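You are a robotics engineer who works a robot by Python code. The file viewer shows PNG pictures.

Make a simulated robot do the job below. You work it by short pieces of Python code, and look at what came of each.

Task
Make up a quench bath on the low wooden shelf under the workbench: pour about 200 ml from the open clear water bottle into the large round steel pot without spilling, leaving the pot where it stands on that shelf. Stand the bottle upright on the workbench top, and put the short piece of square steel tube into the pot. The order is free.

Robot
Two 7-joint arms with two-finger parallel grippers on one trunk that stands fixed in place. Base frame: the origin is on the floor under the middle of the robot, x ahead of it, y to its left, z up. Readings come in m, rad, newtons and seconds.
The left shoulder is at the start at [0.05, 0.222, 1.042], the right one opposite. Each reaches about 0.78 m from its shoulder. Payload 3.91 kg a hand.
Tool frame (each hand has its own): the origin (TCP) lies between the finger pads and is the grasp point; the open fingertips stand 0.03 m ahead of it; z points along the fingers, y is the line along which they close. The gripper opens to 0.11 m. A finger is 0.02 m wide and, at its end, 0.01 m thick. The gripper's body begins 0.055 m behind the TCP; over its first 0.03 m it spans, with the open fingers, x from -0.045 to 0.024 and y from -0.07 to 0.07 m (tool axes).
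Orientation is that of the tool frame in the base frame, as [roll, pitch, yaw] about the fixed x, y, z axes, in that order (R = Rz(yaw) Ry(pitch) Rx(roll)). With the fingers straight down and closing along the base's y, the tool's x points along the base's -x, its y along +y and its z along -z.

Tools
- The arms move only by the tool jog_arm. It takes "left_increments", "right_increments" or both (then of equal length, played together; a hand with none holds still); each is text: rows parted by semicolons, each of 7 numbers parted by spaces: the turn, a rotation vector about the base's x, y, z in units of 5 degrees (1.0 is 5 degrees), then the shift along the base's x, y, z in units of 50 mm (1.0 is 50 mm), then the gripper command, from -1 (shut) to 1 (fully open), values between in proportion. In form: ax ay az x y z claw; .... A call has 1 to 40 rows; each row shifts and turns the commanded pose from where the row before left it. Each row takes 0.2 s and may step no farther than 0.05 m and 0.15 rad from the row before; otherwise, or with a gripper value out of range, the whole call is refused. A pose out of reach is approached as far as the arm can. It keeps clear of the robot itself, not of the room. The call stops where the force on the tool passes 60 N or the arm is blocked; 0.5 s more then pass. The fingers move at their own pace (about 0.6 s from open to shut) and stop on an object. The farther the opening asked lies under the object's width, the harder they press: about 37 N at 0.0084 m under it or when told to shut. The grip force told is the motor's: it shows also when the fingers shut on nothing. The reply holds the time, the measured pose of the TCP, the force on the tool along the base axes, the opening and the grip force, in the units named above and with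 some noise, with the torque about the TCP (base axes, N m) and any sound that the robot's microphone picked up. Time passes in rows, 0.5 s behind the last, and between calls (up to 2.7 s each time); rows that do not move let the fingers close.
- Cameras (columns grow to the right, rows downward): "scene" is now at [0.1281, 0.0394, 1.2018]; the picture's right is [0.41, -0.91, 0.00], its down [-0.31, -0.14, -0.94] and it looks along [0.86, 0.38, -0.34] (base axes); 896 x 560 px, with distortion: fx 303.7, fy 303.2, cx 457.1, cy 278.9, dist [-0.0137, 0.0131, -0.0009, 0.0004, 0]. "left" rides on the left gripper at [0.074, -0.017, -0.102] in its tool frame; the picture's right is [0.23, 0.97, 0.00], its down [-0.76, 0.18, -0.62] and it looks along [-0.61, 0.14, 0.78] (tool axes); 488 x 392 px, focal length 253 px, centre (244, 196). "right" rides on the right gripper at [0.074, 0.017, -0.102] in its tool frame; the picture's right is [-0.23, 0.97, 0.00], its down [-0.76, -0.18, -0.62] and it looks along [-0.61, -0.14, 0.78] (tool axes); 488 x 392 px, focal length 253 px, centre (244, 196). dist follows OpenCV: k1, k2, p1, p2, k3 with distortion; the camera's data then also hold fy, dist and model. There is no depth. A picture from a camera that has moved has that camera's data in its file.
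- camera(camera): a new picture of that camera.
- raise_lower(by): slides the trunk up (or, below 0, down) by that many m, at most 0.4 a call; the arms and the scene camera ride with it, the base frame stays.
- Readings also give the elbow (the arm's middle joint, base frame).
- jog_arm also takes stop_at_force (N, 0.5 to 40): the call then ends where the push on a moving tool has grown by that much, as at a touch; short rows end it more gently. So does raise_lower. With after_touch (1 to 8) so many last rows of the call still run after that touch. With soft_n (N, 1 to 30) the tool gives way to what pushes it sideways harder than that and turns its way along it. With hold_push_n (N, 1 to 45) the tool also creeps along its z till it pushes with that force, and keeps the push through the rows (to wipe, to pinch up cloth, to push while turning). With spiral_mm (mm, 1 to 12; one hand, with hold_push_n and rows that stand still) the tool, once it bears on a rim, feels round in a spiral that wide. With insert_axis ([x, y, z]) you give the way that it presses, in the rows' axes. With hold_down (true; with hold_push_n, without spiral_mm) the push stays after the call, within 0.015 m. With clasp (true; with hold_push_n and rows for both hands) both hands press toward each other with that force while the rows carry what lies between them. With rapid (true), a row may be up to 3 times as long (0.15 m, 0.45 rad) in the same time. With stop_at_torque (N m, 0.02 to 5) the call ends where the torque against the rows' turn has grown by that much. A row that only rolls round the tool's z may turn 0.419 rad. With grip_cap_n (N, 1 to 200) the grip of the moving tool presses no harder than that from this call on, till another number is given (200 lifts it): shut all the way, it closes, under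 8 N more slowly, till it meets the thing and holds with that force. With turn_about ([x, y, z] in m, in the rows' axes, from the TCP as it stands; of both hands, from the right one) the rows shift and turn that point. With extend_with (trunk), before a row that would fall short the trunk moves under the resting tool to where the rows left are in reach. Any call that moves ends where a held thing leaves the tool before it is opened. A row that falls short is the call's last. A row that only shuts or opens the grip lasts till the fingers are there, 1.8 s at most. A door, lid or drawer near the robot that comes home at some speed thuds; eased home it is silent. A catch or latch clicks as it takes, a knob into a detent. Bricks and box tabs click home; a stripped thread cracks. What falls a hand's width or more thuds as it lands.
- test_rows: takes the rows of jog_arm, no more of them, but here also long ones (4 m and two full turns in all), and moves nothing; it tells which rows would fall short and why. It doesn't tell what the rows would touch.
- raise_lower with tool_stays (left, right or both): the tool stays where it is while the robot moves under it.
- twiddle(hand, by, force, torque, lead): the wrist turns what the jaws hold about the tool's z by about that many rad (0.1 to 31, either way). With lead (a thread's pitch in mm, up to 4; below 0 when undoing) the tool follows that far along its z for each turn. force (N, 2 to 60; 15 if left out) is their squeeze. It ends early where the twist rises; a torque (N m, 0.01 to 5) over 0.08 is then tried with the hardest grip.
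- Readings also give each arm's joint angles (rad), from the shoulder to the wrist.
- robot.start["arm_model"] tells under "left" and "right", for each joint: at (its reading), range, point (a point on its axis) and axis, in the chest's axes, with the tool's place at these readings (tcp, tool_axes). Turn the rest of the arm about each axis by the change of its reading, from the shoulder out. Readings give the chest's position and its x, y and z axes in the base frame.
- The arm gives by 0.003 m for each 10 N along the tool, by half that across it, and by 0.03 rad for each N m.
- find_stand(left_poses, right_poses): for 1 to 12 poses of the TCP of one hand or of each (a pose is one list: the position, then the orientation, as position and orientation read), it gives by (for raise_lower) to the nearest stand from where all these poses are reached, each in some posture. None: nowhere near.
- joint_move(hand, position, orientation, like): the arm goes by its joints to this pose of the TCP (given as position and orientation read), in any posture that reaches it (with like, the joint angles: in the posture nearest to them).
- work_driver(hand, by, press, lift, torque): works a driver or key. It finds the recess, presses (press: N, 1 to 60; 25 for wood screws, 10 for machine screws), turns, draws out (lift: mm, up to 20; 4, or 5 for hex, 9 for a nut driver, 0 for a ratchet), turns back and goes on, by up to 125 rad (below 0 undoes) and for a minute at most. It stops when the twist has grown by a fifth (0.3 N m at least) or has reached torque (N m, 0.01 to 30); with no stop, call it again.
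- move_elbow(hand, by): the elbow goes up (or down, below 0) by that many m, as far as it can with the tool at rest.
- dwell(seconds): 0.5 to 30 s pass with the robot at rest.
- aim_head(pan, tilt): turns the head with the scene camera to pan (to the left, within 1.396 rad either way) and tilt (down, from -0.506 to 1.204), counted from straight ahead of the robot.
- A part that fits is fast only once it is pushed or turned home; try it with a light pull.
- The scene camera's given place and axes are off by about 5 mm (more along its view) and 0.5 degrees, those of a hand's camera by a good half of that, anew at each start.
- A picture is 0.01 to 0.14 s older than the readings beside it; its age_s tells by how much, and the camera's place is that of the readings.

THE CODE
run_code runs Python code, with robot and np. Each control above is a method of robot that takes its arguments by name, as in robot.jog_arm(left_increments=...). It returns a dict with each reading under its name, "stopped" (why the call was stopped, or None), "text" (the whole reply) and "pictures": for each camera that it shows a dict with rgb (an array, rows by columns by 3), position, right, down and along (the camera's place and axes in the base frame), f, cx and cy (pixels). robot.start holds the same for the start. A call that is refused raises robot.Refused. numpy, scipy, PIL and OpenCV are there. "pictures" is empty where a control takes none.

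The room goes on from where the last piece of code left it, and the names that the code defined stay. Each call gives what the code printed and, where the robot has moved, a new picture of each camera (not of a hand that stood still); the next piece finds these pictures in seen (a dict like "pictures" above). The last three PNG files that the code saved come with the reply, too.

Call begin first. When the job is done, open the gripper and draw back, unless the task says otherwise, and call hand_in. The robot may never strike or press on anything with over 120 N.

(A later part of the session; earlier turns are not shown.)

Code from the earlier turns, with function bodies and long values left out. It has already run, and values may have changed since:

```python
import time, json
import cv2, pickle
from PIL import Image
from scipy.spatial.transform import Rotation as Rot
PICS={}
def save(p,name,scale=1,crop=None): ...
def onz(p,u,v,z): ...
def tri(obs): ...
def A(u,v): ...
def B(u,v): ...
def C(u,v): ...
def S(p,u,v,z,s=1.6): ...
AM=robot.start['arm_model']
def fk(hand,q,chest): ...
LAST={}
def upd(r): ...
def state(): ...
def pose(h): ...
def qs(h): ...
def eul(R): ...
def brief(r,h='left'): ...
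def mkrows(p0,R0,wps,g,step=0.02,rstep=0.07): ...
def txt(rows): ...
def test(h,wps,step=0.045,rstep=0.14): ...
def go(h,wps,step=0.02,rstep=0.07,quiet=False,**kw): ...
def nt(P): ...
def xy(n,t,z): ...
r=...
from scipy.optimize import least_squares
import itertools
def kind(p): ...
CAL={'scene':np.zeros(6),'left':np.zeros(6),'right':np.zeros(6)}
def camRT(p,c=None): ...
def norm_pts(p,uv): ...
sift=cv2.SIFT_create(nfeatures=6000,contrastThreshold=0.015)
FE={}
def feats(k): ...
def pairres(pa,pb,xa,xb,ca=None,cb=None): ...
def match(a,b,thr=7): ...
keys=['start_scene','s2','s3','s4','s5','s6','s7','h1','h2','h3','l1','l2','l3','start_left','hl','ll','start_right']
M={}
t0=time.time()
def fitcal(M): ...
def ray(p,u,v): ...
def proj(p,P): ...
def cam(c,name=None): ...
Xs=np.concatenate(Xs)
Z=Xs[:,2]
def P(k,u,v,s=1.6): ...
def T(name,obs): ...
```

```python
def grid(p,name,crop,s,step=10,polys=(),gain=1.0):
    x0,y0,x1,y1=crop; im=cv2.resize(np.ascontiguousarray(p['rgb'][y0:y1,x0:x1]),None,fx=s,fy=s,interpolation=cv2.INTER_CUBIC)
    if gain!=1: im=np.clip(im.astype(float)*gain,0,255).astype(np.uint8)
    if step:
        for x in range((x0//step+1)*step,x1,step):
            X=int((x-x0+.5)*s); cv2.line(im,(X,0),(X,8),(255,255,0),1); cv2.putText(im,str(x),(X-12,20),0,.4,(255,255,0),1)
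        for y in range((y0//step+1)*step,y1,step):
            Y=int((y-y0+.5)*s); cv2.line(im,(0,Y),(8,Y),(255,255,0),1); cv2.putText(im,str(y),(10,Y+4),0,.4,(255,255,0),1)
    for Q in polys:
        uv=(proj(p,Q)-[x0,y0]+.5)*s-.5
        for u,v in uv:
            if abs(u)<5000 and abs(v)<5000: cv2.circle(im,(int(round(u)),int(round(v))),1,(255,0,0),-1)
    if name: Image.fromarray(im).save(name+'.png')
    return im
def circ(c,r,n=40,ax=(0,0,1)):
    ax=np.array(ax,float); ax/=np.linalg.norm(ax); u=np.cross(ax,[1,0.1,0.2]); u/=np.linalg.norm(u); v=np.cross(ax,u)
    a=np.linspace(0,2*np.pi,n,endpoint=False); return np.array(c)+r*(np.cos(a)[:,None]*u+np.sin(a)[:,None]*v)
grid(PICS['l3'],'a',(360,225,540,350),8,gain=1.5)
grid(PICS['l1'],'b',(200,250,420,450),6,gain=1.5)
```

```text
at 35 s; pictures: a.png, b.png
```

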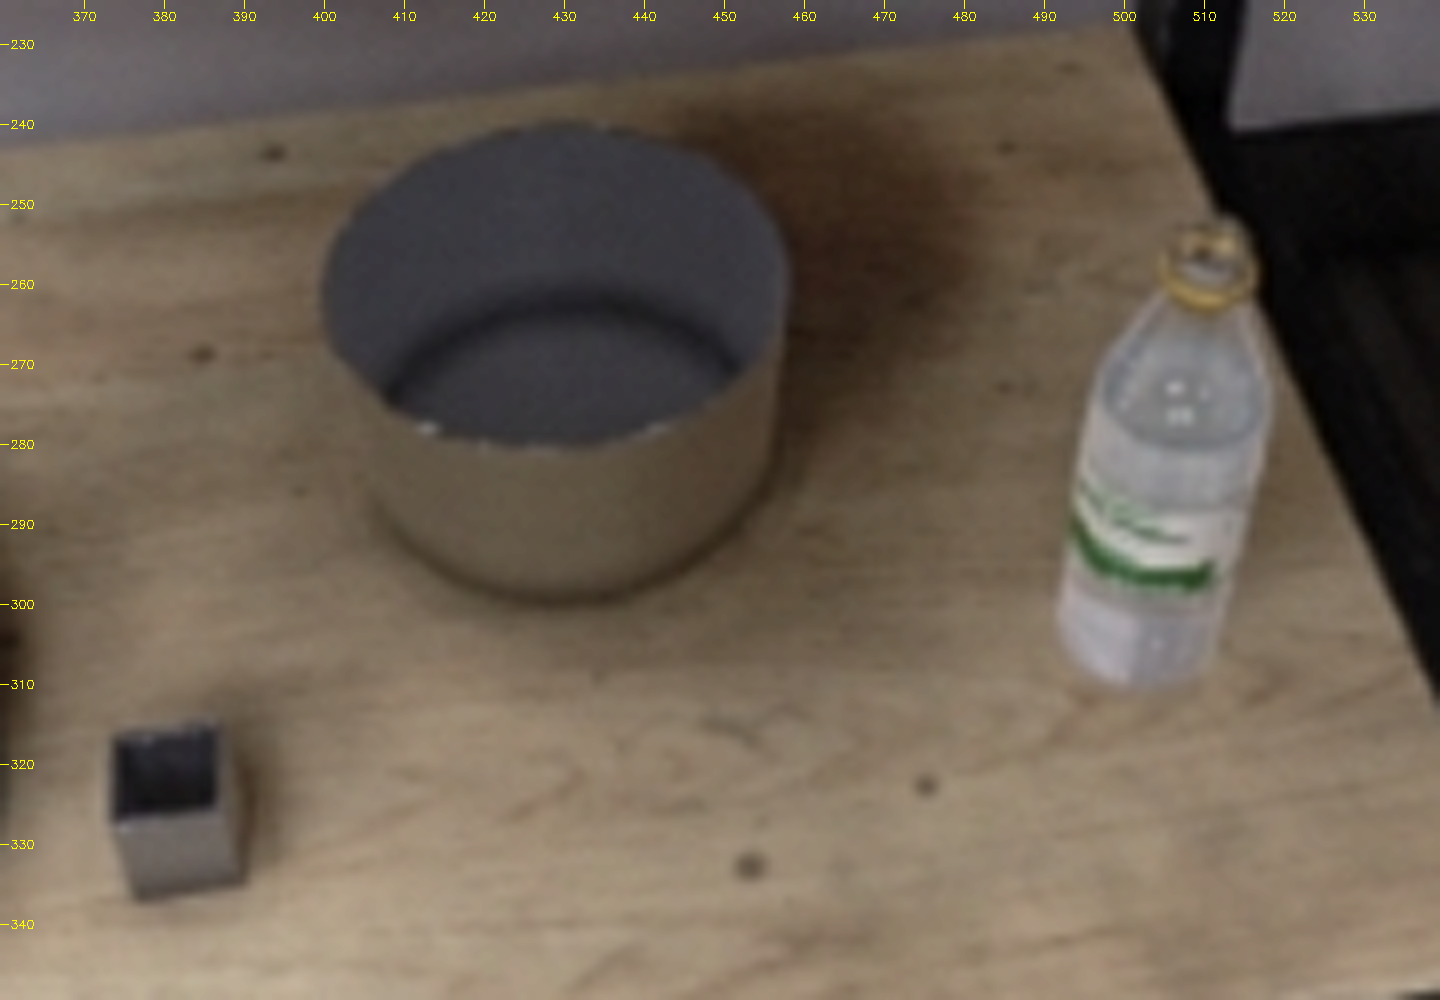

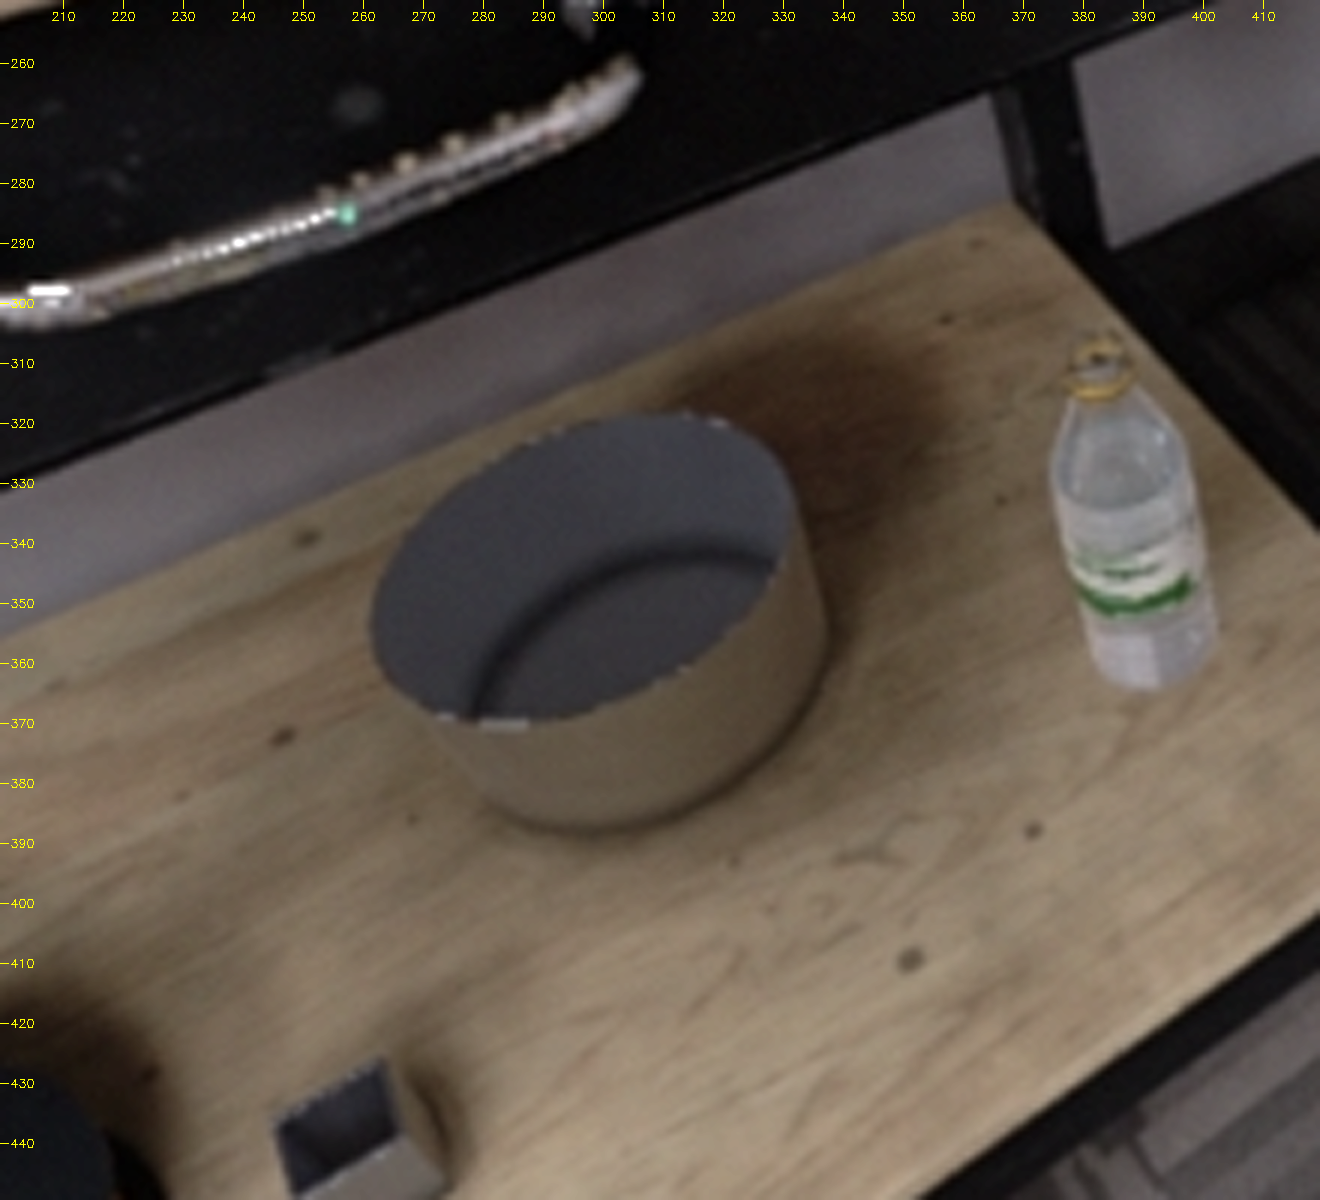

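```python
def G(k,crop,s): return lambda u,v:(PICS[k],crop[0]+(u+.5)/s-.5,crop[1]+(v+.5)/s-.5)
a=G('l3',(360,225),8); b=G('l1',(200,250),6)
T('knot1',[a(750,867),b(908,961),A(420,455),C(361,289)])
T('knot2',[a(926,786),b(1033,831),A(521,455),C(327,367)])
ZS=0.25
rim=[a(322,300),a(560,123),a(790,270),a(560,447),a(428,428),a(660,428),a(400,185),a(720,170),b(371,628),b(670,415),b(793,500),b(500,723),b(683,671),b(540,438),B(85,740),B(430,421),B(513,480),B(360,722),B(245,500)]
base=[a(560,603),a(430,560),a(700,555),b(590,832),b(750,765),b(828,650),B(592,560),B(480,735),B(340,810)]
def f(x):
    return [np.linalg.norm(onz(*o,x[2])[:2]-x[:2])-x[3] for o in rim]+[np.linalg.norm(onz(*o,ZS+0.002)[:2]-x[:2])-x[4] for o in base]
s=least_squares(f,[.6,.5,.35,.09,.09]); print(s.x,nt(s.x[:3]),np.round(s.fun,4))
for o in [a(133,900),a(246,884)]: print('tube base',nt(onz(*o,ZS)))
for z in [.29,.30,.31]:
    print(z,[nt(onz(*o,z))[:2] for o in [a(113,735),a(222,722),a(222,812),a(114,824)]])
for o in [a(1060,620),a(1140,686),a(1218,640),b(1140,688),b(1090,650),b(1218,625)]: print('bottle base',nt(onz(*o,ZS+0.004)))
for z in [.44,.45,.46,.47]: print(z,nt(onz(*a(1208,272),z)),nt(onz(*b(1100,373),z)))
print('spool',[nt(onz(*P('l3',u,v),.305)) for u,v in [(453,525),(570,505),(511,510),(510,560)]])
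print('spool2',[nt(onz(*P('l3',u,v),.305)) for u,v in [(365,530)]])
```

```text
knot1 [0.502  0.319  0.2522] nt [ 0.5806 -0.1294  0.2522] [0.0002 0.0007 0.0005 0.0004]
knot2 [0.5679 0.2844 0.2534] nt [ 0.6027 -0.2004  0.2534] [0.0002 0.0003 0.0005 0.0002]
[0.6316 0.5018 0.3459 0.0909 0.086 ] [ 0.8014 -0.0917  0.3459] [ 0.0006  0.0025  0.0012 -0.0018 -0.0003 -0.0008 -0.0048 -0.0005  0.0009 -0.0007  0.0003 -0.0003  0.001   0.0009  0.      0.0002  0.0004  0.0012  0.
  0.0025 -0.0011 -0.0011  0.0003 -0.0024 -0.0003 -0.0001  0.0004  0.0017]
tube base [0.6078 0.0921 0.25  ]
tube base [0.6073 0.0518 0.25  ]
0.29 [array([0.6527, 0.0913]), array([0.6516, 0.0524]), array([0.6126, 0.0538]), array([0.6142, 0.0912])]
0.3 [array([0.6453, 0.0895]), array([0.6441, 0.0511]), array([0.6057, 0.0525]), array([0.6073, 0.0894])]
0.31 [array([0.6378, 0.0876]), array([0.6367, 0.0498]), array([0.5988, 0.0512]), array([0.6004, 0.0875])]
bottle base [ 0.6691 -0.27    0.254 ]
bottle base [ 0.6323 -0.292   0.254 ]
bottle base [ 0.6483 -0.3286  0.254 ]
bottle base [ 0.6398 -0.2786  0.254 ]
bottle base [ 0.6757 -0.2703  0.254 ]
bottle base [ 0.6482 -0.3291  0.254 ]
0.44 [ 0.6691 -0.3035  0.44  ] [ 0.6682 -0.3022  0.44  ]
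0.45 [ 0.6594 -0.2989  0.45  ] [ 0.6586 -0.2985  0.45  ]
0.46 [ 0.6497 -0.2944  0.46  ] [ 0.6489 -0.2949  0.46  ]
0.47 [ 0.6401 -0.2899  0.47  ] [ 0.6393 -0.2912  0.47  ]
spool [array([0.6466, 0.3329, 0.305 ]), array([0.6539, 0.1376, 0.305 ]), array([0.6612, 0.239 , 0.305 ]), array([0.5601, 0.2298, 0.305 ])]
spool2 [array([0.6624, 0.4768, 0.305 ])]
at 35 s; pictures: none, as the robot has not moved
```

```python
LO=np.array(AM['left']['range'])[:,0]; HI=np.array(AM['left']['range'])[:,1]
def CH(z): return np.array([0.0006,0.0006,z])
BOX={'top':([.437,-.5,.862],[1.08,1.35,.902]),'drawer':([.487,-.445,.742],[1.03,1.3,.862]),'handle':([.45,-.16,.785],[.49,.005,.815]),'handle2':([.45,.45,.785],[.49,.75,.815]),
 'shelf':([.485,-.445,.2],[1.03,1.3,.252]),'leg':([.485,-.445,0],[.53,-.40,.86]),'floor':([-2,-2,-1],[2,2,0]),'wall':([-2,-2,0],[2,-.88,2]),'back':([1.0,-2,0],[2,2,2]),
 'items':([.48,-.17,.9],[1.08,.3,.95]),'items2':([.48,.3,.9],[1.08,1.3,.99]),'items3':([.65,-.25,.9],[1.08,.3,1.16])}
CYL={'spool':(.66,.237,.102,.25,.312),'spool2':(.66,.477,.102,.25,.312),'bottle':(.663,-.30,.034,.25,.47),'tube':(.627,.071,.028,.25,.302),'cup':(.61,-.39,.055,.9,.975)}
POT=[.8014,-.0917,.091,.252,.346]
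def sdist(Pn,skip=()):
    out={}
    for k,(lo,hi) in BOX.items():
        if k in skip: continue
        d=np.maximum(np.array(lo)-Pn,Pn-np.array(hi)); out[k]=np.linalg.norm(np.maximum(d,0),axis=1)+np.minimum(d.max(1),0)
    for k,(n,t,r,z0,z1) in CYL.items():
        if k in skip: continue
        d=np.stack([np.hypot(Pn[:,0]-n,Pn[:,1]-t)-r,np.maximum(z0-Pn[:,2],Pn[:,2]-z1)],1); out[k]=np.linalg.norm(np.maximum(d,0),axis=1)+np.minimum(d.max(1),0)
    if 'pot' not in skip:
        n,t,r,z0,z1=POT
        d=np.stack([abs(np.hypot(Pn[:,0]-n,Pn[:,1]-t)-r),np.maximum(z0-Pn[:,2],Pn[:,2]-z1)],1); out['pot']=np.linalg.norm(np.maximum(d,0),axis=1)
    return out
def toolpts(hand,gap=0.11):
    L=[]
    for s in (-1,1):
        for z in np.linspace(-.055,.028,9):
            for x in (-.008,.008):
                for y in (gap/2+.002,gap/2+(.008 if z>0 else .014)): L.append([x,s*y,z,.002])
    w=max(0.04,gap/2+.015)
    for x in np.linspace(-.045,.024,6):
        for y in np.linspace(-w,w,9):
            for z in (-.055,-.07,-.085): L.append([x,y,z,0])
    for z in (-.10,-.13,-.16,-.19): L.append([-.003,0,z,.048])
    L.append([.085,-.017 if hand=='left' else .017,-.118,.035]); L.append([.055,-.01 if hand=='left' else .01,-.14,.025])
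    return np.array(L)
def spheres(hand,q,cz,gap=0.11):
    p,R,pts,axs,_=fk(hand,q,CH(cz)); Tt=toolpts(hand,gap)
    Pp=[p+Tt[:,:3]@R.T]; rr=[Tt[:,3]]; nm=['tool']*len(Tt)
    s=np.linspace(0,1,7)[:,None]
    Pp.append(pts[1]+(pts[3]-pts[1])*s); rr.append(np.full(7,.08)); nm+=['upper']*7
    Pp.append(pts[3]+(pts[5]-pts[3])*s); rr.append(np.linspace(.07,.055,7)); nm+=['fore']*7
    return np.concatenate(Pp),np.concatenate(rr),nm
def clear(hand,q,cz,gap=0.11,skip=(),n=2):
    Pp,rr,nm=spheres(hand,q,cz,gap); o=sdist(nt(Pp),skip)
    L=sorted([(round(float((d-rr).min()),3),k,nm[int((d-rr).argmin())]) for k,d in o.items()])
    return L[:n]
def ik(hand,p,R,cz,q0,elbow=None,it=80,margin=0.05):
    q=np.array(q0,float).copy()
    for i in range(it):
        pp,RR,pts,axs,_=fk(hand,q,CH(cz))
        e=np.r_[p-pp,0.3*Rot.from_matrix(R@RR.T).as_rotvec()]
        J=np.vstack([np.cross(axs,pp-pts).T,0.3*axs.T])
        if elbow is not None and i<it-25:
            Je=np.cross(axs,pts[3]-pts).T; Je[:,3:]=0
            J=np.vstack([J,0.2*Je]); e=np.r_[e,0.2*(elbow-pts[3])]
        elif np.linalg.norm(e)<1e-5: break
        dq=np.linalg.solve(J.T@J+2e-4*np.eye(7),J.T@e); dq*=min(1,0.3/(abs(dq).max()+1e-9))
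        q=np.clip(q+dq,LO+margin,HI-margin)
    pp,RR,pts,_,_=fk(hand,q,CH(cz))
    return q,float(np.linalg.norm(p-pp)+0.3*Rot.from_matrix(R@RR.T).magnitude())
def toolR(az,pitch,roll=0):
    # az: heading in base (deg); pitch: below horizontal; roll 0 = camera under the hand
    return (Rot.from_euler('z',az,degrees=True)*Rot.from_euler('y',90+pitch,degrees=True)*Rot.from_euler('z',roll,degrees=True)).as_matrix()
SH=np.array([.0506,.2228])
def azto(P): return np.degrees(np.arctan2(P[1]-SH[1],P[0]-SH[0]))
CZ=0.757
for name,Pt,pit,az,roll in [('tube',xy(.627,.071,.30),60,45,0),('tube',xy(.627,.071,.30),70,45,0),('potin',xy(.765,-.079,.315),60,None,0),('bottle',xy(.663,-.3,.36),22,None,0),('bottle',xy(.663,-.3,.36),22,None,180)]:
    if az is None: az=azto(Pt)
    R=toolR(az,pit,roll)
    for el in [(0.15,.25,.4),(0.2,.5,.6)]:
        q,e=ik('left',Pt,R,CZ,[.6,.2,0,.6,0,0,roll/70],elbow=np.array(el))
        print(name,round(az),q,round(e,4),fk('left',q,CH(CZ))[2][3],clear('left',q,CZ,.07,skip=('tube','bottle')))
    print(robot.find_stand(left_poses=[list(Pt)+eul(R)])['text'])
print(clear('left',qs('left'),0.903),clear('right',qs('right'),0.903))
```

```text
tube 45 [ 0.1689 -0.0241  0.7603  1.5292 -0.148  -1.1118  0.0283] 0.0 [0.1149 0.2294 0.4658] [(0.016, 'spool', 'tool'), (0.018, 'shelf', 'tool')]
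tube 45 [ 0.7676  1.2195 -1.5871  1.53    0.5087 -0.7603  1.7717] 0.0 [0.1346 0.4953 0.6695] [(0.004, 'drawer', 'upper'), (0.016, 'spool', 'tool')]
by: -0.1
tube 45 [ 0.2438  0.0471  0.7567  1.4505 -0.1423 -1.3111  0.0256] 0.0 [0.1363 0.2505 0.4726] [(0.016, 'spool', 'tool'), (0.017, 'shelf', 'tool')]
tube 45 [ 0.6551  1.2108 -1.3534  1.4513  0.8599 -0.7812  1.3829] 0.0 [0.1291 0.4944 0.6619] [(0.012, 'drawer', 'upper'), (0.016, 'spool', 'tool')]
by: -0.1
potin 26 [ 0.8246  0.32    0.3859  0.414  -0.0681 -0.7595 -0.0271] 0.0 [0.2689 0.3235 0.5804] [(0.005, 'pot', 'tool'), (0.033, 'shelf', 'tool')]
potin 26 [ 0.9437  0.5804 -1.1743  0.4151  1.1281 -0.6103  0.3705] 0.0 [0.2649 0.3705 0.6112] [(0.005, 'pot', 'tool'), (0.033, 'shelf', 'tool')]
by: None
bottle 3 [ 0.5802  0.0591 -0.032   0.7491 -0.1343 -0.1455  0.2128] 0.0 [0.2302 0.2397 0.5194] [(0.038, 'shelf', 'tool'), (0.107, 'pot', 'tool')]
bottle 3 [ 0.8823  0.4068 -1.3861  0.7496 -0.6131 -0.4169  2.    ] 0.0 [0.2701 0.3224 0.5812] [(0.038, 'shelf', 'tool'), (0.089, 'drawer', 'upper')]
by: None
bottle 3 [ 0.5825  0.0031  0.1133  0.7491  0.1194 -0.1451  2.952 ] 0.0 [0.2309 0.2259 0.5194] [(0.087, 'shelf', 'tool'), (0.107, 'pot', 'tool')]
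bottle 3 [ 0.5825  0.0031  0.1133  0.7491  0.1193 -0.1451  2.952 ] 0.0 [0.2309 0.2259 0.5194] [(0.087, 'shelf', 'tool'), (0.107, 'pot', 'tool')]
by: None
[(0.021, 'items3', 'tool'), (0.114, 'items', 'tool')] [(0.334, 'wall', 'tool'), (0.361, 'top', 'tool')]
at 35 s; pictures: scene
```

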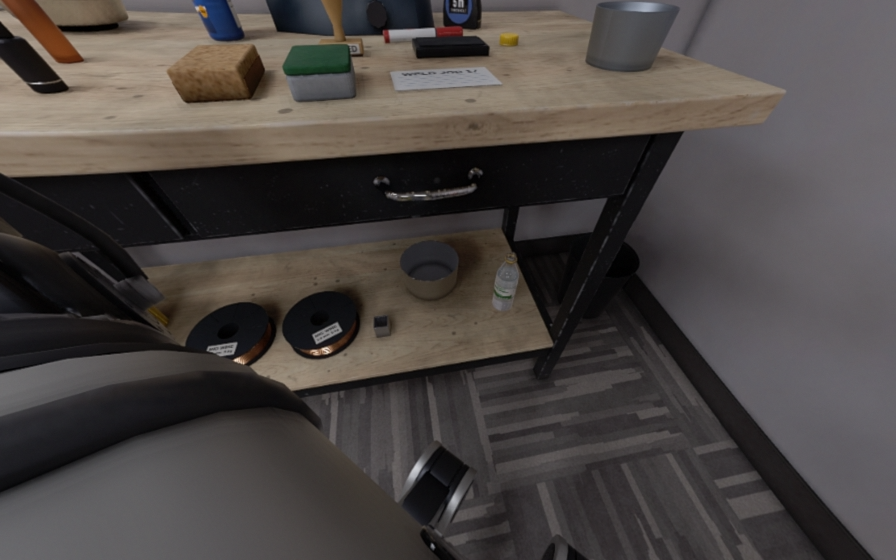

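```python
r=upd(robot.raise_lower(by=0.30)); brief(r)
Rd=toolR(0,90)
wps=[([0.38,0.25,1.25],Rd),([0.38,0.10,1.10],Rd),([0.35,0.06,0.85],Rd),([0.28,0.14,0.58],Rd)]
print(test('left',wps)['text'])
q=qs('left'); cz=LAST['chest position'][2]; p0,_=pose('left')
for p1,R in wps:
    for s in np.linspace(0,1,9)[1:]:
        q,e=ik('left',p0+(np.array(p1)-p0)*s,R,cz,q,margin=0)
        if s in (.5,1): print(q,round(e,4),fk('left',q,CH(cz))[2][3],clear('left',q,cz))
    p0=np.array(p1)
```

```text
t 39.3 stop None pos [0.3174, 0.4556, 1.3937] ori [3.141, 0.0, 3.141] F [-0.2, 0.3, 0.0] T [-0.04, 0.0, 0.03] gap 0.11 0.0 q [-0.012, 2.536, 0.11, 1.079, 2.461, -2.019, -0.211] elb [0.0737, 0.3907, 1.4495] chest 1.1975
left hand would fall short: row 12, 13, 14, 15, 16, 17, 20, 21, 22, 23, 24 (row 12: joint 1, 2 at its end (1 is at the shoulder); short by 0.011 m and 0.0 rad; another posture of the arm reaches the last pose; with extend_with the robot looks for a place from which the rows are in reach)
[ 0.0076  2.5656  0.2003  1.519   2.5722 -1.7305  0.1407] 0.0 [0.0683 0.3816 1.4494] [(0.167, 'items3', 'tool'), (0.299, 'items', 'upper')]
[-0.2092  2.5656  0.4862  1.7321  2.5359 -1.5035  0.4953] 0.0 [0.1208 0.3771 1.443 ] [(0.164, 'items3', 'tool'), (0.27, 'items', 'tool')]
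[-0.4609  2.5656  0.7406  1.9028  2.3928 -1.3242  0.8253] 0.0 [0.1781 0.3736 1.4211] [(0.19, 'items3', 'tool'), (0.199, 'items', 'tool')]
[-1.0273  2.5656  1.2569  1.9428  1.9947 -1.4126  1.267 ] 0.0039 [0.2763 0.369  1.3267] [(0.149, 'items', 'tool'), (0.174, 'top', 'tool')]
[-1.1519  2.5656  1.0587  2.0257  1.7327 -1.1248  1.4456] 0.0825 [0.2913 0.3703 1.294 ] [(0.076, 'top', 'tool'), (0.084, 'items', 'tool')]
[-1.1519  2.5656  0.8267  2.0047  1.4393 -0.8366  1.6947] 0.2598 [0.2914 0.3726 1.2899] [(0.009, 'top', 'tool'), (0.037, 'items', 'tool')]
[-1.1519  2.5656  0.5618  2.0161  0.8772 -0.6486  2.1273] 0.4222 [0.2908 0.376  1.2859] [(-0.022, 'top', 'tool'), (-0.011, 'items', 'tool')]
[-1.1519  2.5656  0.3749  1.9985  0.271  -0.7083  2.6177] 0.6387 [0.2898 0.3788 1.2836] [(-0.026, 'items', 'tool'), (-0.022, 'top', 'tool')]
at 39 s; pictures: scene, right, left
```

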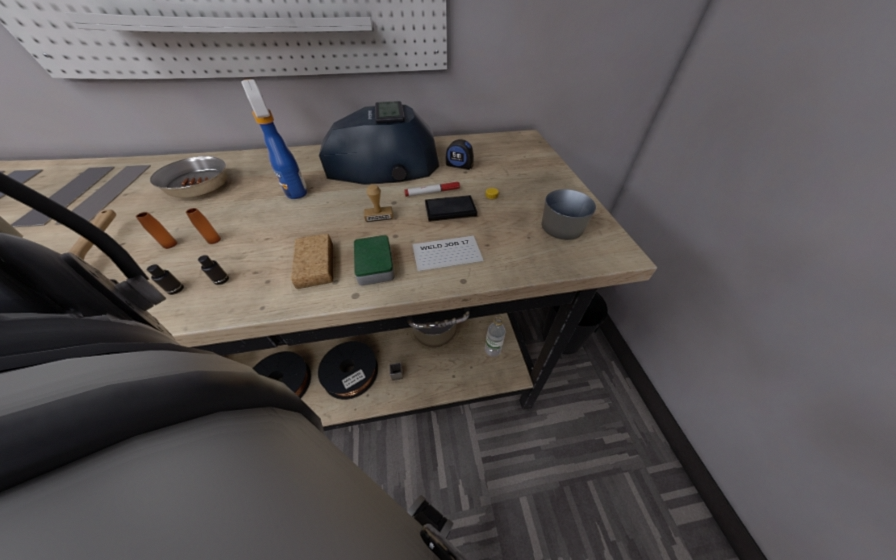

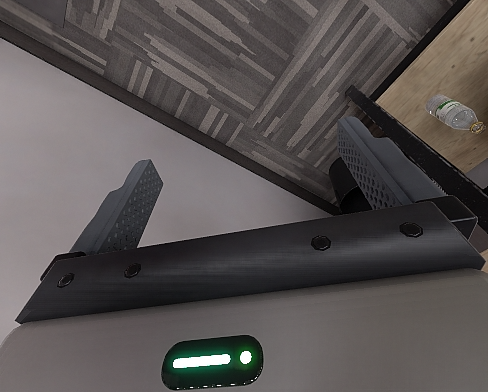

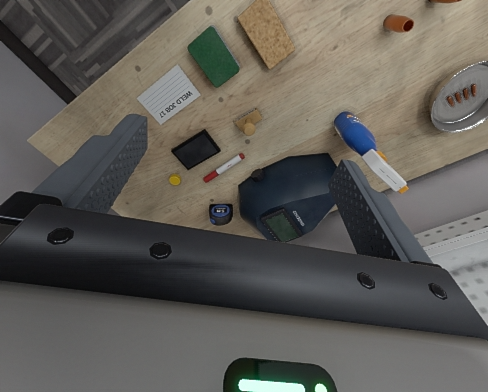

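```python
cz=LAST['chest position'][2]
qa=qs('left')
def selfd(q,cz,gap=.11):
    Pp,rr,nm=spheres('left',q,cz,gap); m=np.array([x!='upper' for x in nm]); Pp=Pp[m]-CH(cz); rr=rr[m]
    d=np.maximum(np.array([-.12,-.16,-.5])-Pp,Pp-np.array([.15,.16,.08])); d1=np.linalg.norm(np.maximum(d,0),axis=1)-rr
    d2=np.linalg.norm(Pp-[.04,0,.2],axis=1)-.16-rr
    return round(float(d1.min()),3),round(float(d2.min()),3)
def show(path,cz,n=6,**kw):
    for qa,qb in zip(path[:-1],path[1:]):
        for s in np.linspace(0,1,n+1)[1:]:
            q=np.array(qa)+(np.array(qb)-qa)*s; p,R,pts,_,_=fk('left',q,CH(cz))
            print(np.round(q,2),'tcp',np.round(p,2),'z',np.round(R[:,2],2),'el',np.round(pts[3],2),clear('left',q,cz,**kw),selfd(q,cz))
qb,e=ik('left',np.array([.45,.18,1.12]),toolR(-10,50),cz,[1.0,0.9,-1.2,1.7,1.0,-1.0,1.3],elbow=np.array([.2,.46,1.1])); print(qb,e)
qc,e=ik('left',np.array([.40,.02,0.92]),toolR(-35,55),cz,qb,elbow=np.array([.18,.40,1.0])); print(qc,e)
qd,e=ik('left',np.array([.34,.04,0.64]),toolR(-30,70),cz,qc,elbow=np.array([.08,.33,.92])); print(qd,e)
show([qa,qb,qc,qd],cz)
```

```text
[ 1.1254  0.8449 -0.7831  2.2529  0.9871 -1.7165  0.9123] 3.201192700185993e-07
[ 0.6804  0.4876 -1.0975  2.1271  0.489  -1.4322  0.6732] 2.571932215129075e-07
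[ 0.175   0.2666 -0.9988  1.424   0.1454 -0.9871  0.4546] 3.099161419212205e-07
[ 0.18  2.25 -0.04  1.27  2.22 -1.97 -0.02] tcp [0.28 0.53 1.3 ] z [-0.06 -0.04 -1.  ] el [0.04 0.45 1.39] [(0.114, 'items3', 'tool'), (0.286, 'items2', 'tool')] (0.243, 0.224)
[ 0.37  1.97 -0.19  1.47  1.97 -1.92  0.16] tcp [0.28 0.55 1.19] z [-0.11 -0.06 -0.99] el [0.03 0.5  1.31] [(0.028, 'items3', 'tool'), (0.18, 'items2', 'tool')] (0.269, 0.275)
[ 0.56  1.69 -0.34  1.67  1.72 -1.87  0.35] tcp [0.32 0.52 1.11] z [-0.09 -0.02 -1.  ] el [0.05 0.52 1.23] [(-0.003, 'items3', 'tool'), (0.125, 'items', 'tool')] (0.289, 0.314)
[ 0.75  1.41 -0.49  1.86  1.48 -1.82  0.54] tcp [0.38 0.44 1.06] z [ 0.06  0.03 -1.  ] el [0.1  0.52 1.17] [(0.0, 'items3', 'tool'), (0.078, 'items', 'tool')] (0.244, 0.322)
[ 0.94  1.13 -0.63  2.06  1.23 -1.77  0.73] tcp [0.43 0.32 1.07] z [ 0.33  0.03 -0.94] el [0.17 0.49 1.13] [(0.053, 'items3', 'tool'), (0.079, 'items2', 'upper')] (0.179, 0.265)
[ 1.13  0.84 -0.78  2.25  0.99 -1.72  0.91] tcp [0.45 0.18 1.12] z [ 0.63 -0.11 -0.77] el [0.24 0.44 1.12] [(0.089, 'items3', 'upper'), (0.091, 'items', 'upper')] (0.125, 0.161)
[ 1.05  0.79 -0.84  2.23  0.9  -1.67  0.87] tcp [0.45 0.16 1.08] z [ 0.61 -0.14 -0.78] el [0.25 0.42 1.1 ] [(0.069, 'items', 'upper'), (0.095, 'items3', 'upper')] (0.127, 0.172)
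[ 0.98  0.73 -0.89  2.21  0.82 -1.62  0.83] tcp [0.45 0.13 1.05] z [ 0.58 -0.17 -0.8 ] el [0.25 0.41 1.08] [(0.048, 'items', 'upper'), (0.096, 'top', 'upper')] (0.123, 0.182)
[ 0.9   0.67 -0.94  2.19  0.74 -1.57  0.79] tcp [0.45 0.1  1.01] z [ 0.55 -0.21 -0.81] el [0.25 0.39 1.06] [(0.029, 'items', 'upper'), (0.074, 'top', 'upper')] (0.114, 0.191)
[ 0.83  0.61 -0.99  2.17  0.66 -1.53  0.75] tcp [0.44 0.08 0.98] z [ 0.52 -0.25 -0.81] el [0.25 0.38 1.03] [(0.012, 'items', 'upper'), (0.05, 'top', 'tool')] (0.103, 0.2)
[ 0.75  0.55 -1.05  2.15  0.57 -1.48  0.71] tcp [0.42 0.05 0.95] z [ 0.5  -0.29 -0.82] el [0.24 0.36 1.01] [(0.003, 'items', 'upper'), (0.031, 'top', 'upper')] (0.088, 0.207)
[ 0.68  0.49 -1.1   2.13  0.49 -1.43  0.67] tcp [0.4  0.02 0.92] z [ 0.47 -0.33 -0.82] el [0.23 0.35 0.99] [(0.005, 'items', 'upper'), (0.015, 'top', 'upper')] (0.068, 0.213)
[ 0.6   0.45 -1.08  2.01  0.43 -1.36  0.64] tcp [0.41 0.02 0.88] z [ 0.45 -0.31 -0.83] el [0.21 0.34 0.97] [(0.007, 'top', 'upper'), (0.015, 'items', 'upper')] (0.064, 0.249)
[ 0.51  0.41 -1.06  1.89  0.37 -1.28  0.6 ] tcp [0.41 0.02 0.83] z [ 0.43 -0.29 -0.85] el [0.2  0.33 0.96] [(0.008, 'top', 'upper'), (0.031, 'items', 'upper')] (0.056, 0.283)
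[ 0.43  0.38 -1.05  1.78  0.32 -1.21  0.56] tcp [0.41 0.02 0.79] z [ 0.41 -0.27 -0.87] el [0.18 0.32 0.94] [(0.018, 'top', 'upper'), (0.051, 'items', 'upper')] (0.042, 0.309)
[ 0.34  0.34 -1.03  1.66  0.26 -1.14  0.53] tcp [0.39 0.03 0.74] z [ 0.38 -0.24 -0.9 ] el [0.16 0.31 0.93] [(0.034, 'top', 'upper'), (0.073, 'items', 'upper')] (0.026, 0.328)
[ 0.26  0.3  -1.02  1.54  0.2  -1.06  0.49] tcp [0.37 0.03 0.69] z [ 0.34 -0.2  -0.92] el [0.13 0.3  0.92] [(0.054, 'top', 'upper'), (0.096, 'items', 'upper')] (0.008, 0.336)
[ 0.17  0.27 -1.    1.42  0.15 -0.99  0.45] tcp [0.34 0.04 0.64] z [ 0.3  -0.17 -0.94] el [0.11 0.28 0.91] [(0.077, 'top', 'upper'), (0.119, 'items', 'upper')] (-0.012, 0.337)
at 39 s; pictures: none, as the robot has not moved
```

```python
r=upd(robot.raise_lower(by=0.04)); brief(r)
cz=LAST['chest position'][2]; qa=qs('left')
_tp={}
_toolpts=toolpts
def toolpts(hand,gap=0.11):
    k=(hand,round(gap,3))
    if k not in _tp: _tp[k]=_toolpts(hand,gap)
    return _tp[k]
def pen(q,cz,want=0.11,ws=0.06):
    Pp,rr,nm=spheres('left',q,cz); idx=np.r_[0:len(Pp)-20:9,len(Pp)-20:len(Pp)]; Pp=Pp[idx]; rr=rr[idx]
    o=sdist(nt(Pp),skip=('spool','spool2','bottle','tube','pot','floor','wall','back','leg')); d=np.min(list(o.values()),0)-rr
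    Q=Pp-CH(cz); dd=np.maximum(np.array([-.12,-.16,-.5])-Q,Q-np.array([.15,.16,.08])); d1=np.linalg.norm(np.maximum(dd,0),axis=1)-rr; d2=np.linalg.norm(Q-[.04,0,.2],axis=1)-.16-rr
    s=np.minimum(d1,d2); s[-14:-5]=1
    return np.r_[np.maximum(want-d,0),np.maximum(ws-s,0)]
qend=np.array([0.05,0.2,-0.3,0.65,0,-0.45,0])
W0=np.array([[0.5,2.2,-0.2,1.2,2.1,-1.7,0.0],[0.9,1.7,-0.5,1.3,1.7,-1.5,0.3],[1.1,0.9,-1.2,1.7,1.0,-1.0,0.6],[0.4,0.4,-1.0,1.9,0.4,-0.8,0.4],[0.0,0.3,-0.7,1.3,0.1,-0.8,0.2]])
def f(x):
    Wp=np.vstack([qa,x.reshape(-1,7),qend]); o=[(np.diff(Wp,axis=0)*[1,1,1,1,.7,.7,.7]).ravel()*0.03]
    for i in range(len(Wp)-1):
        for s in (0.33,0.67,1): o.append(pen(Wp[i]+(Wp[i+1]-Wp[i])*s,cz))
    return np.concatenate(o)
t0=time.time()
s=least_squares(f,W0.ravel(),bounds=(np.tile(LO+.05,5),np.tile(HI-.05,5)),max_nfev=20)
print(time.time()-t0)
PATH=np.vstack([qa,s.x.reshape(-1,7),qend]); show(PATH,cz,n=3)
```

```text
t 40.4 stop None pos [0.3172, 0.4552, 1.433] ori [3.141, 0.0, 3.141] F [0.9, -0.6, -0.3] T [0.01, -0.04, -0.03] gap 0.11 0.1 q [-0.01, 2.536, 0.108, 1.082, 2.463, -2.016, -0.209] elb [0.0723, 0.39, 1.4845] chest 1.2381
22.45914936065674
[ 0.21  2.36  0.01  1.12  2.33 -1.92 -0.2 ] tcp [0.29 0.53 1.41] z [ 0.18 -0.03 -0.98] el [0.03 0.43 1.45] [(0.224, 'items3', 'tool'), (0.326, 'items', 'upper')] (0.232, 0.202)
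[ 0.42  2.18 -0.09  1.16  2.19 -1.83 -0.19] tcp [0.27 0.58 1.38] z [ 0.34 -0.06 -0.94] el [-0.    0.47  1.4 ] [(0.181, 'items3', 'tool'), (0.322, 'items2', 'upper')] (0.248, 0.24)
[ 0.64  2.01 -0.19  1.2   2.05 -1.73 -0.18] tcp [0.28 0.61 1.34] z [ 0.47 -0.08 -0.88] el [-0.01  0.49  1.35] [(0.138, 'items3', 'tool'), (0.292, 'items2', 'upper')] (0.265, 0.274)
[ 0.86  1.83 -0.3   1.24  1.92 -1.64 -0.17] tcp [0.32 0.62 1.31] z [ 0.58 -0.1  -0.81] el [0.01 0.51 1.3 ] [(0.103, 'items3', 'tool'), (0.247, 'items2', 'upper')] (0.282, 0.301)
[ 1.07  1.65 -0.4   1.28  1.78 -1.55 -0.16] tcp [0.38 0.6  1.29] z [ 0.68 -0.13 -0.72] el [0.05 0.52 1.26] [(0.095, 'items3', 'tool'), (0.203, 'items2', 'upper')] (0.29, 0.319)
[ 1.28  1.47 -0.51  1.32  1.65 -1.46 -0.15] tcp [0.45 0.57 1.32] z [ 0.77 -0.14 -0.62] el [0.09 0.52 1.24] [(0.122, 'items3', 'tool'), (0.178, 'items2', 'upper')] (0.287, 0.325)
[ 1.39  1.22 -0.63  1.36  1.51 -1.38 -0.14] tcp [0.53 0.48 1.31] z [ 0.78 -0.21 -0.58] el [0.17 0.5  1.23] [(0.115, 'items3', 'upper'), (0.172, 'items2', 'upper')] (0.268, 0.322)
[ 1.5   0.97 -0.75  1.4   1.37 -1.29 -0.13] tcp [0.59 0.36 1.33] z [ 0.8  -0.28 -0.53] el [0.23 0.46 1.24] [(0.1, 'items3', 'upper'), (0.205, 'items2', 'upper')] (0.241, 0.304)
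[ 1.61  0.73 -0.88  1.44  1.23 -1.21 -0.11] tcp [0.62 0.22 1.36] z [ 0.82 -0.36 -0.45] el [0.28 0.41 1.26] [(0.109, 'items3', 'upper'), (0.229, 'items', 'upper')] (0.212, 0.265)
[ 1.49  0.37 -1.03  1.48  1.1  -1.12 -0.1 ] tcp [0.6  0.   1.26] z [ 0.65 -0.54 -0.54] el [0.33 0.31 1.23] [(0.122, 'items3', 'upper'), (0.196, 'items', 'upper')] (0.169, 0.222)
[ 1.37  0.01 -1.17  1.52  0.96 -1.04 -0.09] tcp [ 0.48 -0.19  1.18] z [ 0.42 -0.71 -0.56] el [0.34 0.21 1.19] [(0.172, 'items', 'upper'), (0.182, 'items3', 'upper')] (0.129, 0.171)
[ 1.25 -0.35 -1.32  1.55  0.82 -0.96 -0.08] tcp [ 0.29 -0.33  1.15] z [ 0.13 -0.85 -0.51] el [0.31 0.1  1.16] [(0.199, 'items', 'upper'), (0.212, 'top', 'upper')] (0.059, 0.115)
[ 0.81 -0.16 -1.17  1.14  0.69 -0.87 -0.06] tcp [ 0.46 -0.21  0.91] z [ 0.3  -0.62 -0.72] el [0.27 0.16 1.04] [(0.116, 'top', 'upper'), (0.122, 'items', 'upper')] (0.046, 0.252)
[ 0.37  0.04 -1.03  0.73  0.55 -0.79 -0.05] tcp [0.35 0.04 0.59] z [ 0.06 -0.18 -0.98] el [0.17 0.22 0.96] [(0.093, 'top', 'fore'), (0.105, 'handle', 'fore')] (-0.011, 0.306)
[-0.07  0.23 -0.88  0.32  0.41 -0.7  -0.04] tcp [-0.02  0.34  0.5 ] z [-0.46  0.29 -0.84] el [0.04 0.28 0.94] [(0.135, 'top', 'upper'), (0.174, 'items', 'upper')] (0.045, 0.335)
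[-0.03  0.22 -0.69  0.43  0.27 -0.62 -0.03] tcp [0.08 0.31 0.48] z [-0.25  0.2  -0.95] el [0.06 0.28 0.94] [(0.121, 'top', 'fore'), (0.156, 'drawer', 'fore')] (0.045, 0.335)
[ 0.01  0.21 -0.49  0.54  0.14 -0.53 -0.01] tcp [0.19 0.3  0.49] z [-0.01  0.14 -0.99] el [0.07 0.28 0.95] [(0.097, 'top', 'fore'), (0.107, 'handle', 'fore')] (0.045, 0.335)
[ 0.05  0.2  -0.3   0.65  0.   -0.45  0.  ] tcp [0.29 0.3  0.53] z [ 0.24  0.14 -0.96] el [0.08 0.28 0.95] [(0.053, 'handle', 'fore'), (0.065, 'drawer', 'fore')] (0.045, 0.335)
at 40 s; pictures: scene, right, left
```

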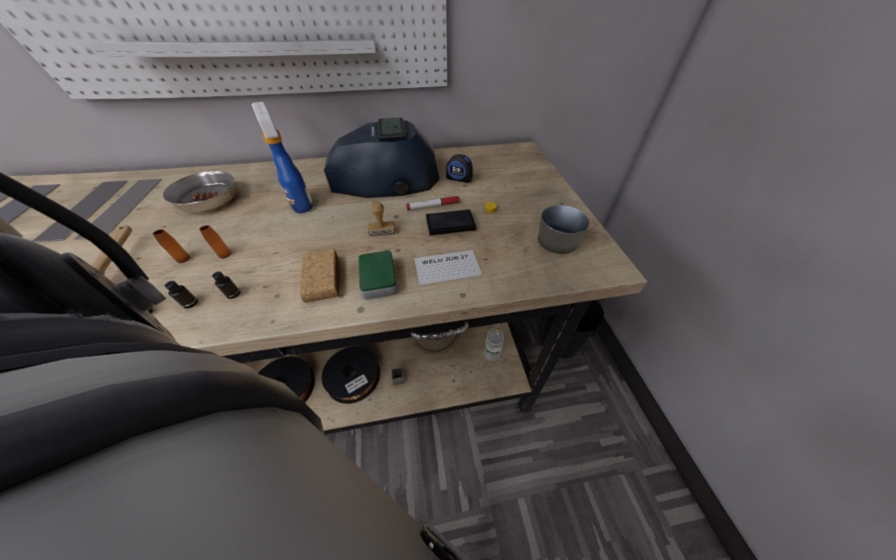

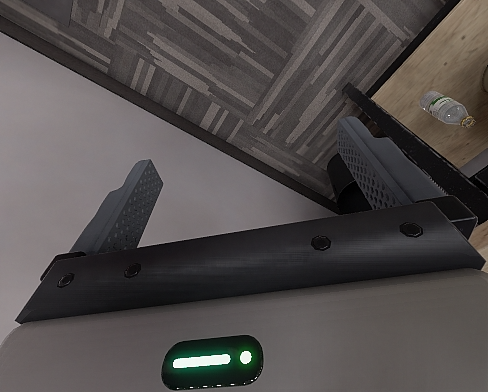

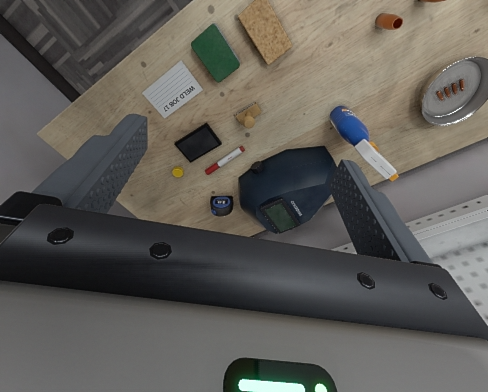

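```python
PATH=np.array([qa,[0.95,1.85,-0.3,1.2,1.9,-1.6,-0.15],[1.45,1.3,-0.6,1.35,1.5,-1.3,0],[1.45,0.6,-1.0,1.5,1.1,-1.0,0.2],[0.9,0.2,-1.1,1.45,0.7,-0.8,0.2],[0.45,0.15,-0.95,1.15,0.3,-0.6,0.2],[0.12,0.2,-0.75,0.9,0.1,-0.5,0.1]])
show(PATH,cz,n=5)
print(test('right',[([0.22,-0.47,0.88],Rd)])['text'])
```

```text
[ 0.18  2.4   0.03  1.11  2.35 -1.93 -0.2 ] tcp [0.29 0.52 1.43] z [ 0.18 -0.01 -0.98] el [0.03 0.42 1.46] [(0.238, 'items3', 'tool'), (0.326, 'items', 'upper')] (0.228, 0.194)
[ 0.37  2.26 -0.06  1.13  2.24 -1.85 -0.19] tcp [0.27 0.57 1.41] z [ 0.33 -0.02 -0.94] el [0.   0.45 1.42] [(0.213, 'items3', 'tool'), (0.326, 'items', 'upper')] (0.24, 0.224)
[ 0.57  2.12 -0.14  1.15  2.13 -1.77 -0.17] tcp [0.26 0.6  1.38] z [ 0.46 -0.03 -0.88] el [-0.02  0.48  1.38] [(0.182, 'items3', 'tool'), (0.312, 'items2', 'upper')] (0.253, 0.254)
[ 0.76  1.99 -0.22  1.18  2.01 -1.68 -0.16] tcp [0.28 0.63 1.36] z [ 0.58 -0.04 -0.81] el [-0.02  0.5   1.34] [(0.154, 'items3', 'tool'), (0.286, 'items2', 'upper')] (0.267, 0.28)
[ 0.95  1.85 -0.3   1.2   1.9  -1.6  -0.15] tcp [0.31 0.64 1.34] z [ 0.68 -0.04 -0.73] el [-0.    0.51  1.3 ] [(0.138, 'items3', 'tool'), (0.25, 'items2', 'upper')] (0.28, 0.3)
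[ 1.05  1.74 -0.36  1.23  1.82 -1.54 -0.12] tcp [0.35 0.64 1.32] z [ 0.72 -0.06 -0.69] el [0.02 0.52 1.28] [(0.122, 'items3', 'tool'), (0.222, 'items2', 'upper')] (0.287, 0.312)
[ 1.15  1.63 -0.42  1.26  1.74 -1.48 -0.09] tcp [0.39 0.62 1.32] z [ 0.76 -0.08 -0.64] el [0.05 0.52 1.26] [(0.117, 'items3', 'tool'), (0.199, 'items2', 'upper')] (0.29, 0.32)
[ 1.25  1.52 -0.48  1.29  1.66 -1.42 -0.06] tcp [0.43 0.59 1.32] z [ 0.8  -0.09 -0.59] el [0.08 0.52 1.25] [(0.124, 'items3', 'tool'), (0.183, 'items2', 'upper')] (0.289, 0.324)
[ 1.35  1.41 -0.54  1.32  1.58 -1.36 -0.03] tcp [0.47 0.56 1.34] z [ 0.84 -0.11 -0.52] el [0.11 0.51 1.24] [(0.141, 'items3', 'fore'), (0.175, 'items2', 'upper')] (0.284, 0.325)
[ 1.45  1.3  -0.6   1.35  1.5  -1.3   0.  ] tcp [0.51 0.52 1.36] z [ 0.88 -0.13 -0.45] el [0.14 0.51 1.24] [(0.129, 'items3', 'upper'), (0.178, 'items2', 'upper')] (0.276, 0.322)
[ 1.45  1.16 -0.68  1.38  1.42 -1.24  0.04] tcp [0.56 0.45 1.34] z [ 0.87 -0.18 -0.47] el [0.18 0.49 1.24] [(0.111, 'items3', 'upper'), (0.181, 'items2', 'upper')] (0.261, 0.318)
[ 1.45  1.02 -0.76  1.41  1.34 -1.18  0.08] tcp [0.6  0.38 1.32] z [ 0.85 -0.24 -0.48] el [0.22 0.47 1.23] [(0.099, 'items3', 'upper'), (0.192, 'items2', 'upper')] (0.246, 0.311)
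[ 1.45  0.88 -0.84  1.44  1.26 -1.12  0.12] tcp [0.63 0.3  1.3 ] z [ 0.83 -0.3  -0.48] el [0.25 0.44 1.23] [(0.092, 'items3', 'upper'), (0.197, 'items', 'upper')] (0.23, 0.299)
[ 1.45  0.74 -0.92  1.47  1.18 -1.06  0.16] tcp [0.64 0.21 1.28] z [ 0.8  -0.37 -0.47] el [0.28 0.41 1.22] [(0.092, 'items3', 'upper'), (0.192, 'items', 'upper')] (0.213, 0.283)
[ 1.45  0.6  -1.    1.5   1.1  -1.    0.2 ] tcp [0.64 0.11 1.27] z [ 0.77 -0.45 -0.45] el [0.31 0.38 1.22] [(0.097, 'items3', 'upper'), (0.188, 'items', 'upper')] (0.196, 0.262)
[ 1.34  0.52 -1.02  1.49  1.02 -0.96  0.2 ] tcp [0.64 0.08 1.2 ] z [ 0.73 -0.48 -0.49] el [0.31 0.36 1.19] [(0.099, 'items3', 'upper'), (0.157, 'items', 'upper')] (0.184, 0.268)
[ 1.23  0.44 -1.04  1.48  0.94 -0.92  0.2 ] tcp [0.63 0.03 1.14] z [ 0.68 -0.51 -0.53] el [0.31 0.33 1.16] [(0.111, 'items3', 'upper'), (0.126, 'items', 'upper')] (0.169, 0.273)
[ 1.12  0.36 -1.06  1.47  0.86 -0.88  0.2 ] tcp [ 0.61 -0.01  1.08] z [ 0.63 -0.54 -0.55] el [0.31 0.31 1.12] [(0.097, 'items', 'upper'), (0.12, 'cup', 'tool')] (0.15, 0.277)
[ 1.01  0.28 -1.08  1.46  0.78 -0.84  0.2 ] tcp [ 0.58 -0.05  1.03] z [ 0.58 -0.58 -0.57] el [0.3  0.29 1.09] [(0.075, 'items', 'upper'), (0.109, 'top', 'tool')] (0.128, 0.28)
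[ 0.9   0.2  -1.1   1.45  0.7  -0.8   0.2 ] tcp [ 0.55 -0.09  0.99] z [ 0.52 -0.63 -0.58] el [0.29 0.26 1.06] [(0.063, 'items', 'upper'), (0.081, 'top', 'tool')] (0.102, 0.282)
[ 0.81  0.19 -1.07  1.39  0.62 -0.76  0.2 ] tcp [ 0.55 -0.08  0.94] z [ 0.55 -0.59 -0.6 ] el [0.27 0.26 1.04] [(0.042, 'top', 'tool'), (0.058, 'items', 'upper')] (0.087, 0.295)
[ 0.72  0.18 -1.04  1.33  0.54 -0.72  0.2 ] tcp [ 0.55 -0.06  0.9 ] z [ 0.56 -0.54 -0.63] el [0.25 0.26 1.02] [(0.021, 'top', 'tool'), (0.058, 'items', 'upper')] (0.072, 0.304)
[ 0.63  0.17 -1.01  1.27  0.46 -0.68  0.2 ] tcp [ 0.54 -0.05  0.85] z [ 0.57 -0.5  -0.66] el [0.23 0.26 1.01] [(0.016, 'top', 'tool'), (0.064, 'items', 'upper')] (0.057, 0.309)
[ 0.54  0.16 -0.98  1.21  0.38 -0.64  0.2 ] tcp [ 0.52 -0.03  0.8 ] z [ 0.56 -0.45 -0.69] el [0.21 0.25 0.99] [(0.018, 'top', 'tool'), (0.065, 'drawer', 'tool')] (0.042, 0.313)
[ 0.45  0.15 -0.95  1.15  0.3  -0.6   0.2 ] tcp [ 0.5  -0.01  0.75] z [ 0.55 -0.4  -0.73] el [0.19 0.25 0.98] [(0.03, 'top', 'tool'), (0.07, 'drawer', 'tool')] (0.027, 0.317)
[ 0.38  0.16 -0.91  1.1   0.26 -0.58  0.18] tcp [0.48 0.02 0.71] z [ 0.53 -0.34 -0.78] el [0.17 0.25 0.97] [(0.053, 'top', 'fore'), (0.065, 'drawer', 'tool')] (0.019, 0.321)
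[ 0.32  0.17 -0.87  1.05  0.22 -0.56  0.16] tcp [0.46 0.05 0.67] z [ 0.5  -0.29 -0.82] el [0.16 0.26 0.96] [(0.057, 'top', 'fore'), (0.063, 'drawer', 'tool')] (0.014, 0.324)
[ 0.25  0.18 -0.83  1.    0.18 -0.54  0.14] tcp [0.43 0.08 0.64] z [ 0.46 -0.23 -0.86] el [0.14 0.26 0.96] [(0.065, 'top', 'fore'), (0.067, 'drawer', 'tool')] (0.012, 0.327)
[ 0.19  0.19 -0.79  0.95  0.14 -0.52  0.12] tcp [0.39 0.11 0.6 ] z [ 0.42 -0.17 -0.89] el [0.12 0.26 0.95] [(0.073, 'handle', 'fore'), (0.075, 'top', 'fore')] (0.007, 0.33)
[ 0.12  0.2  -0.75  0.9   0.1  -0.5   0.1 ] tcp [0.35 0.14 0.57] z [ 0.37 -0.11 -0.92] el [0.1  0.27 0.95] [(0.084, 'handle', 'fore'), (0.087, 'top', 'fore')] (0.007, 0.332)
every row is in reach
at 40 s; pictures: scene
```

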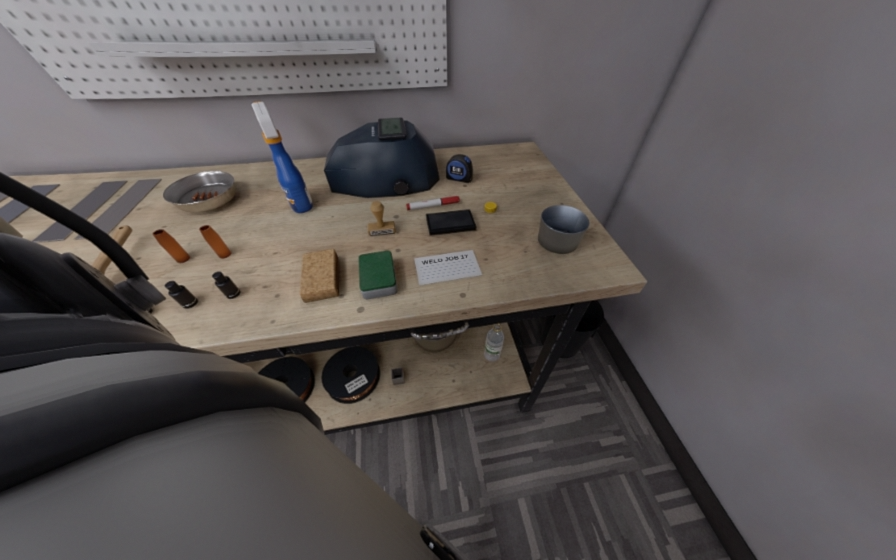

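```python
r=go('right',[([0.22,-0.47,0.88],Rd)],step=0.025)
def jm(q,h='left'):
    cz=LAST['chest position'][2]; p,R,_,_,_=fk(h,q,CH(cz))
    r=upd(robot.joint_move(hand=h,position=p.tolist(),orientation=eul(R),like=[float(x) for x in q])); brief(r,h); return r
for q in PATH[1:4]:
    r=jm(q); print(clear('left',qs('left'),LAST['chest position'][2]))
    if r['stopped'] or abs(qs('left')-q).max()>0.3: break
upd(robot.aim_head(pan=0.5,tilt=0.15))
```

```text
t 42.9 stop None pos [0.2228, -0.4699, 0.8794] ori [-3.141, 0.001, -3.142] F [0.3, 0.2, 0.5] T [0.01, 0.01, 0.0] gap 0.1101 0.0 q [1.508, 1.831, -2.164, 2.016, -1.873, 0.983, -2.869] elb [-0.0119, -0.5123, 1.2381] chest 1.2428
   ["right joints allow a turn about the tool's z of: [5.934, -0.175]"]
t 45.1 stop None pos [0.3068, 0.6414, 1.3441] ori [-2.843, 0.705, -2.765] F [0.2, -0.8, -0.5] T [0.03, 0.0, 0.01] gap 0.11 0.2 q [0.81, 1.96, -0.342, 1.185, 2.077, -1.496, -0.206] elb [-0.0147, 0.501, 1.3273] chest 1.2408
[(0.143, 'items3', 'tool'), (0.272, 'back', 'tool')]
t 47.2 stop None pos [0.5087, 0.5197, 1.3658] ori [-2.829, 1.074, -2.929] F [0.5, -0.3, -0.8] T [0.0, 0.02, 0.01] gap 0.11 0.0 q [-0.002, 2.018, 0.176, 1.349, 2.327, -0.766, -0.211] elb [0.0692, 0.4878, 1.3738] chest 1.2412
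[(0.155, 'items3', 'tool'), (0.204, 'back', 'tool')]
at 49 s; pictures: scene, right, left
```

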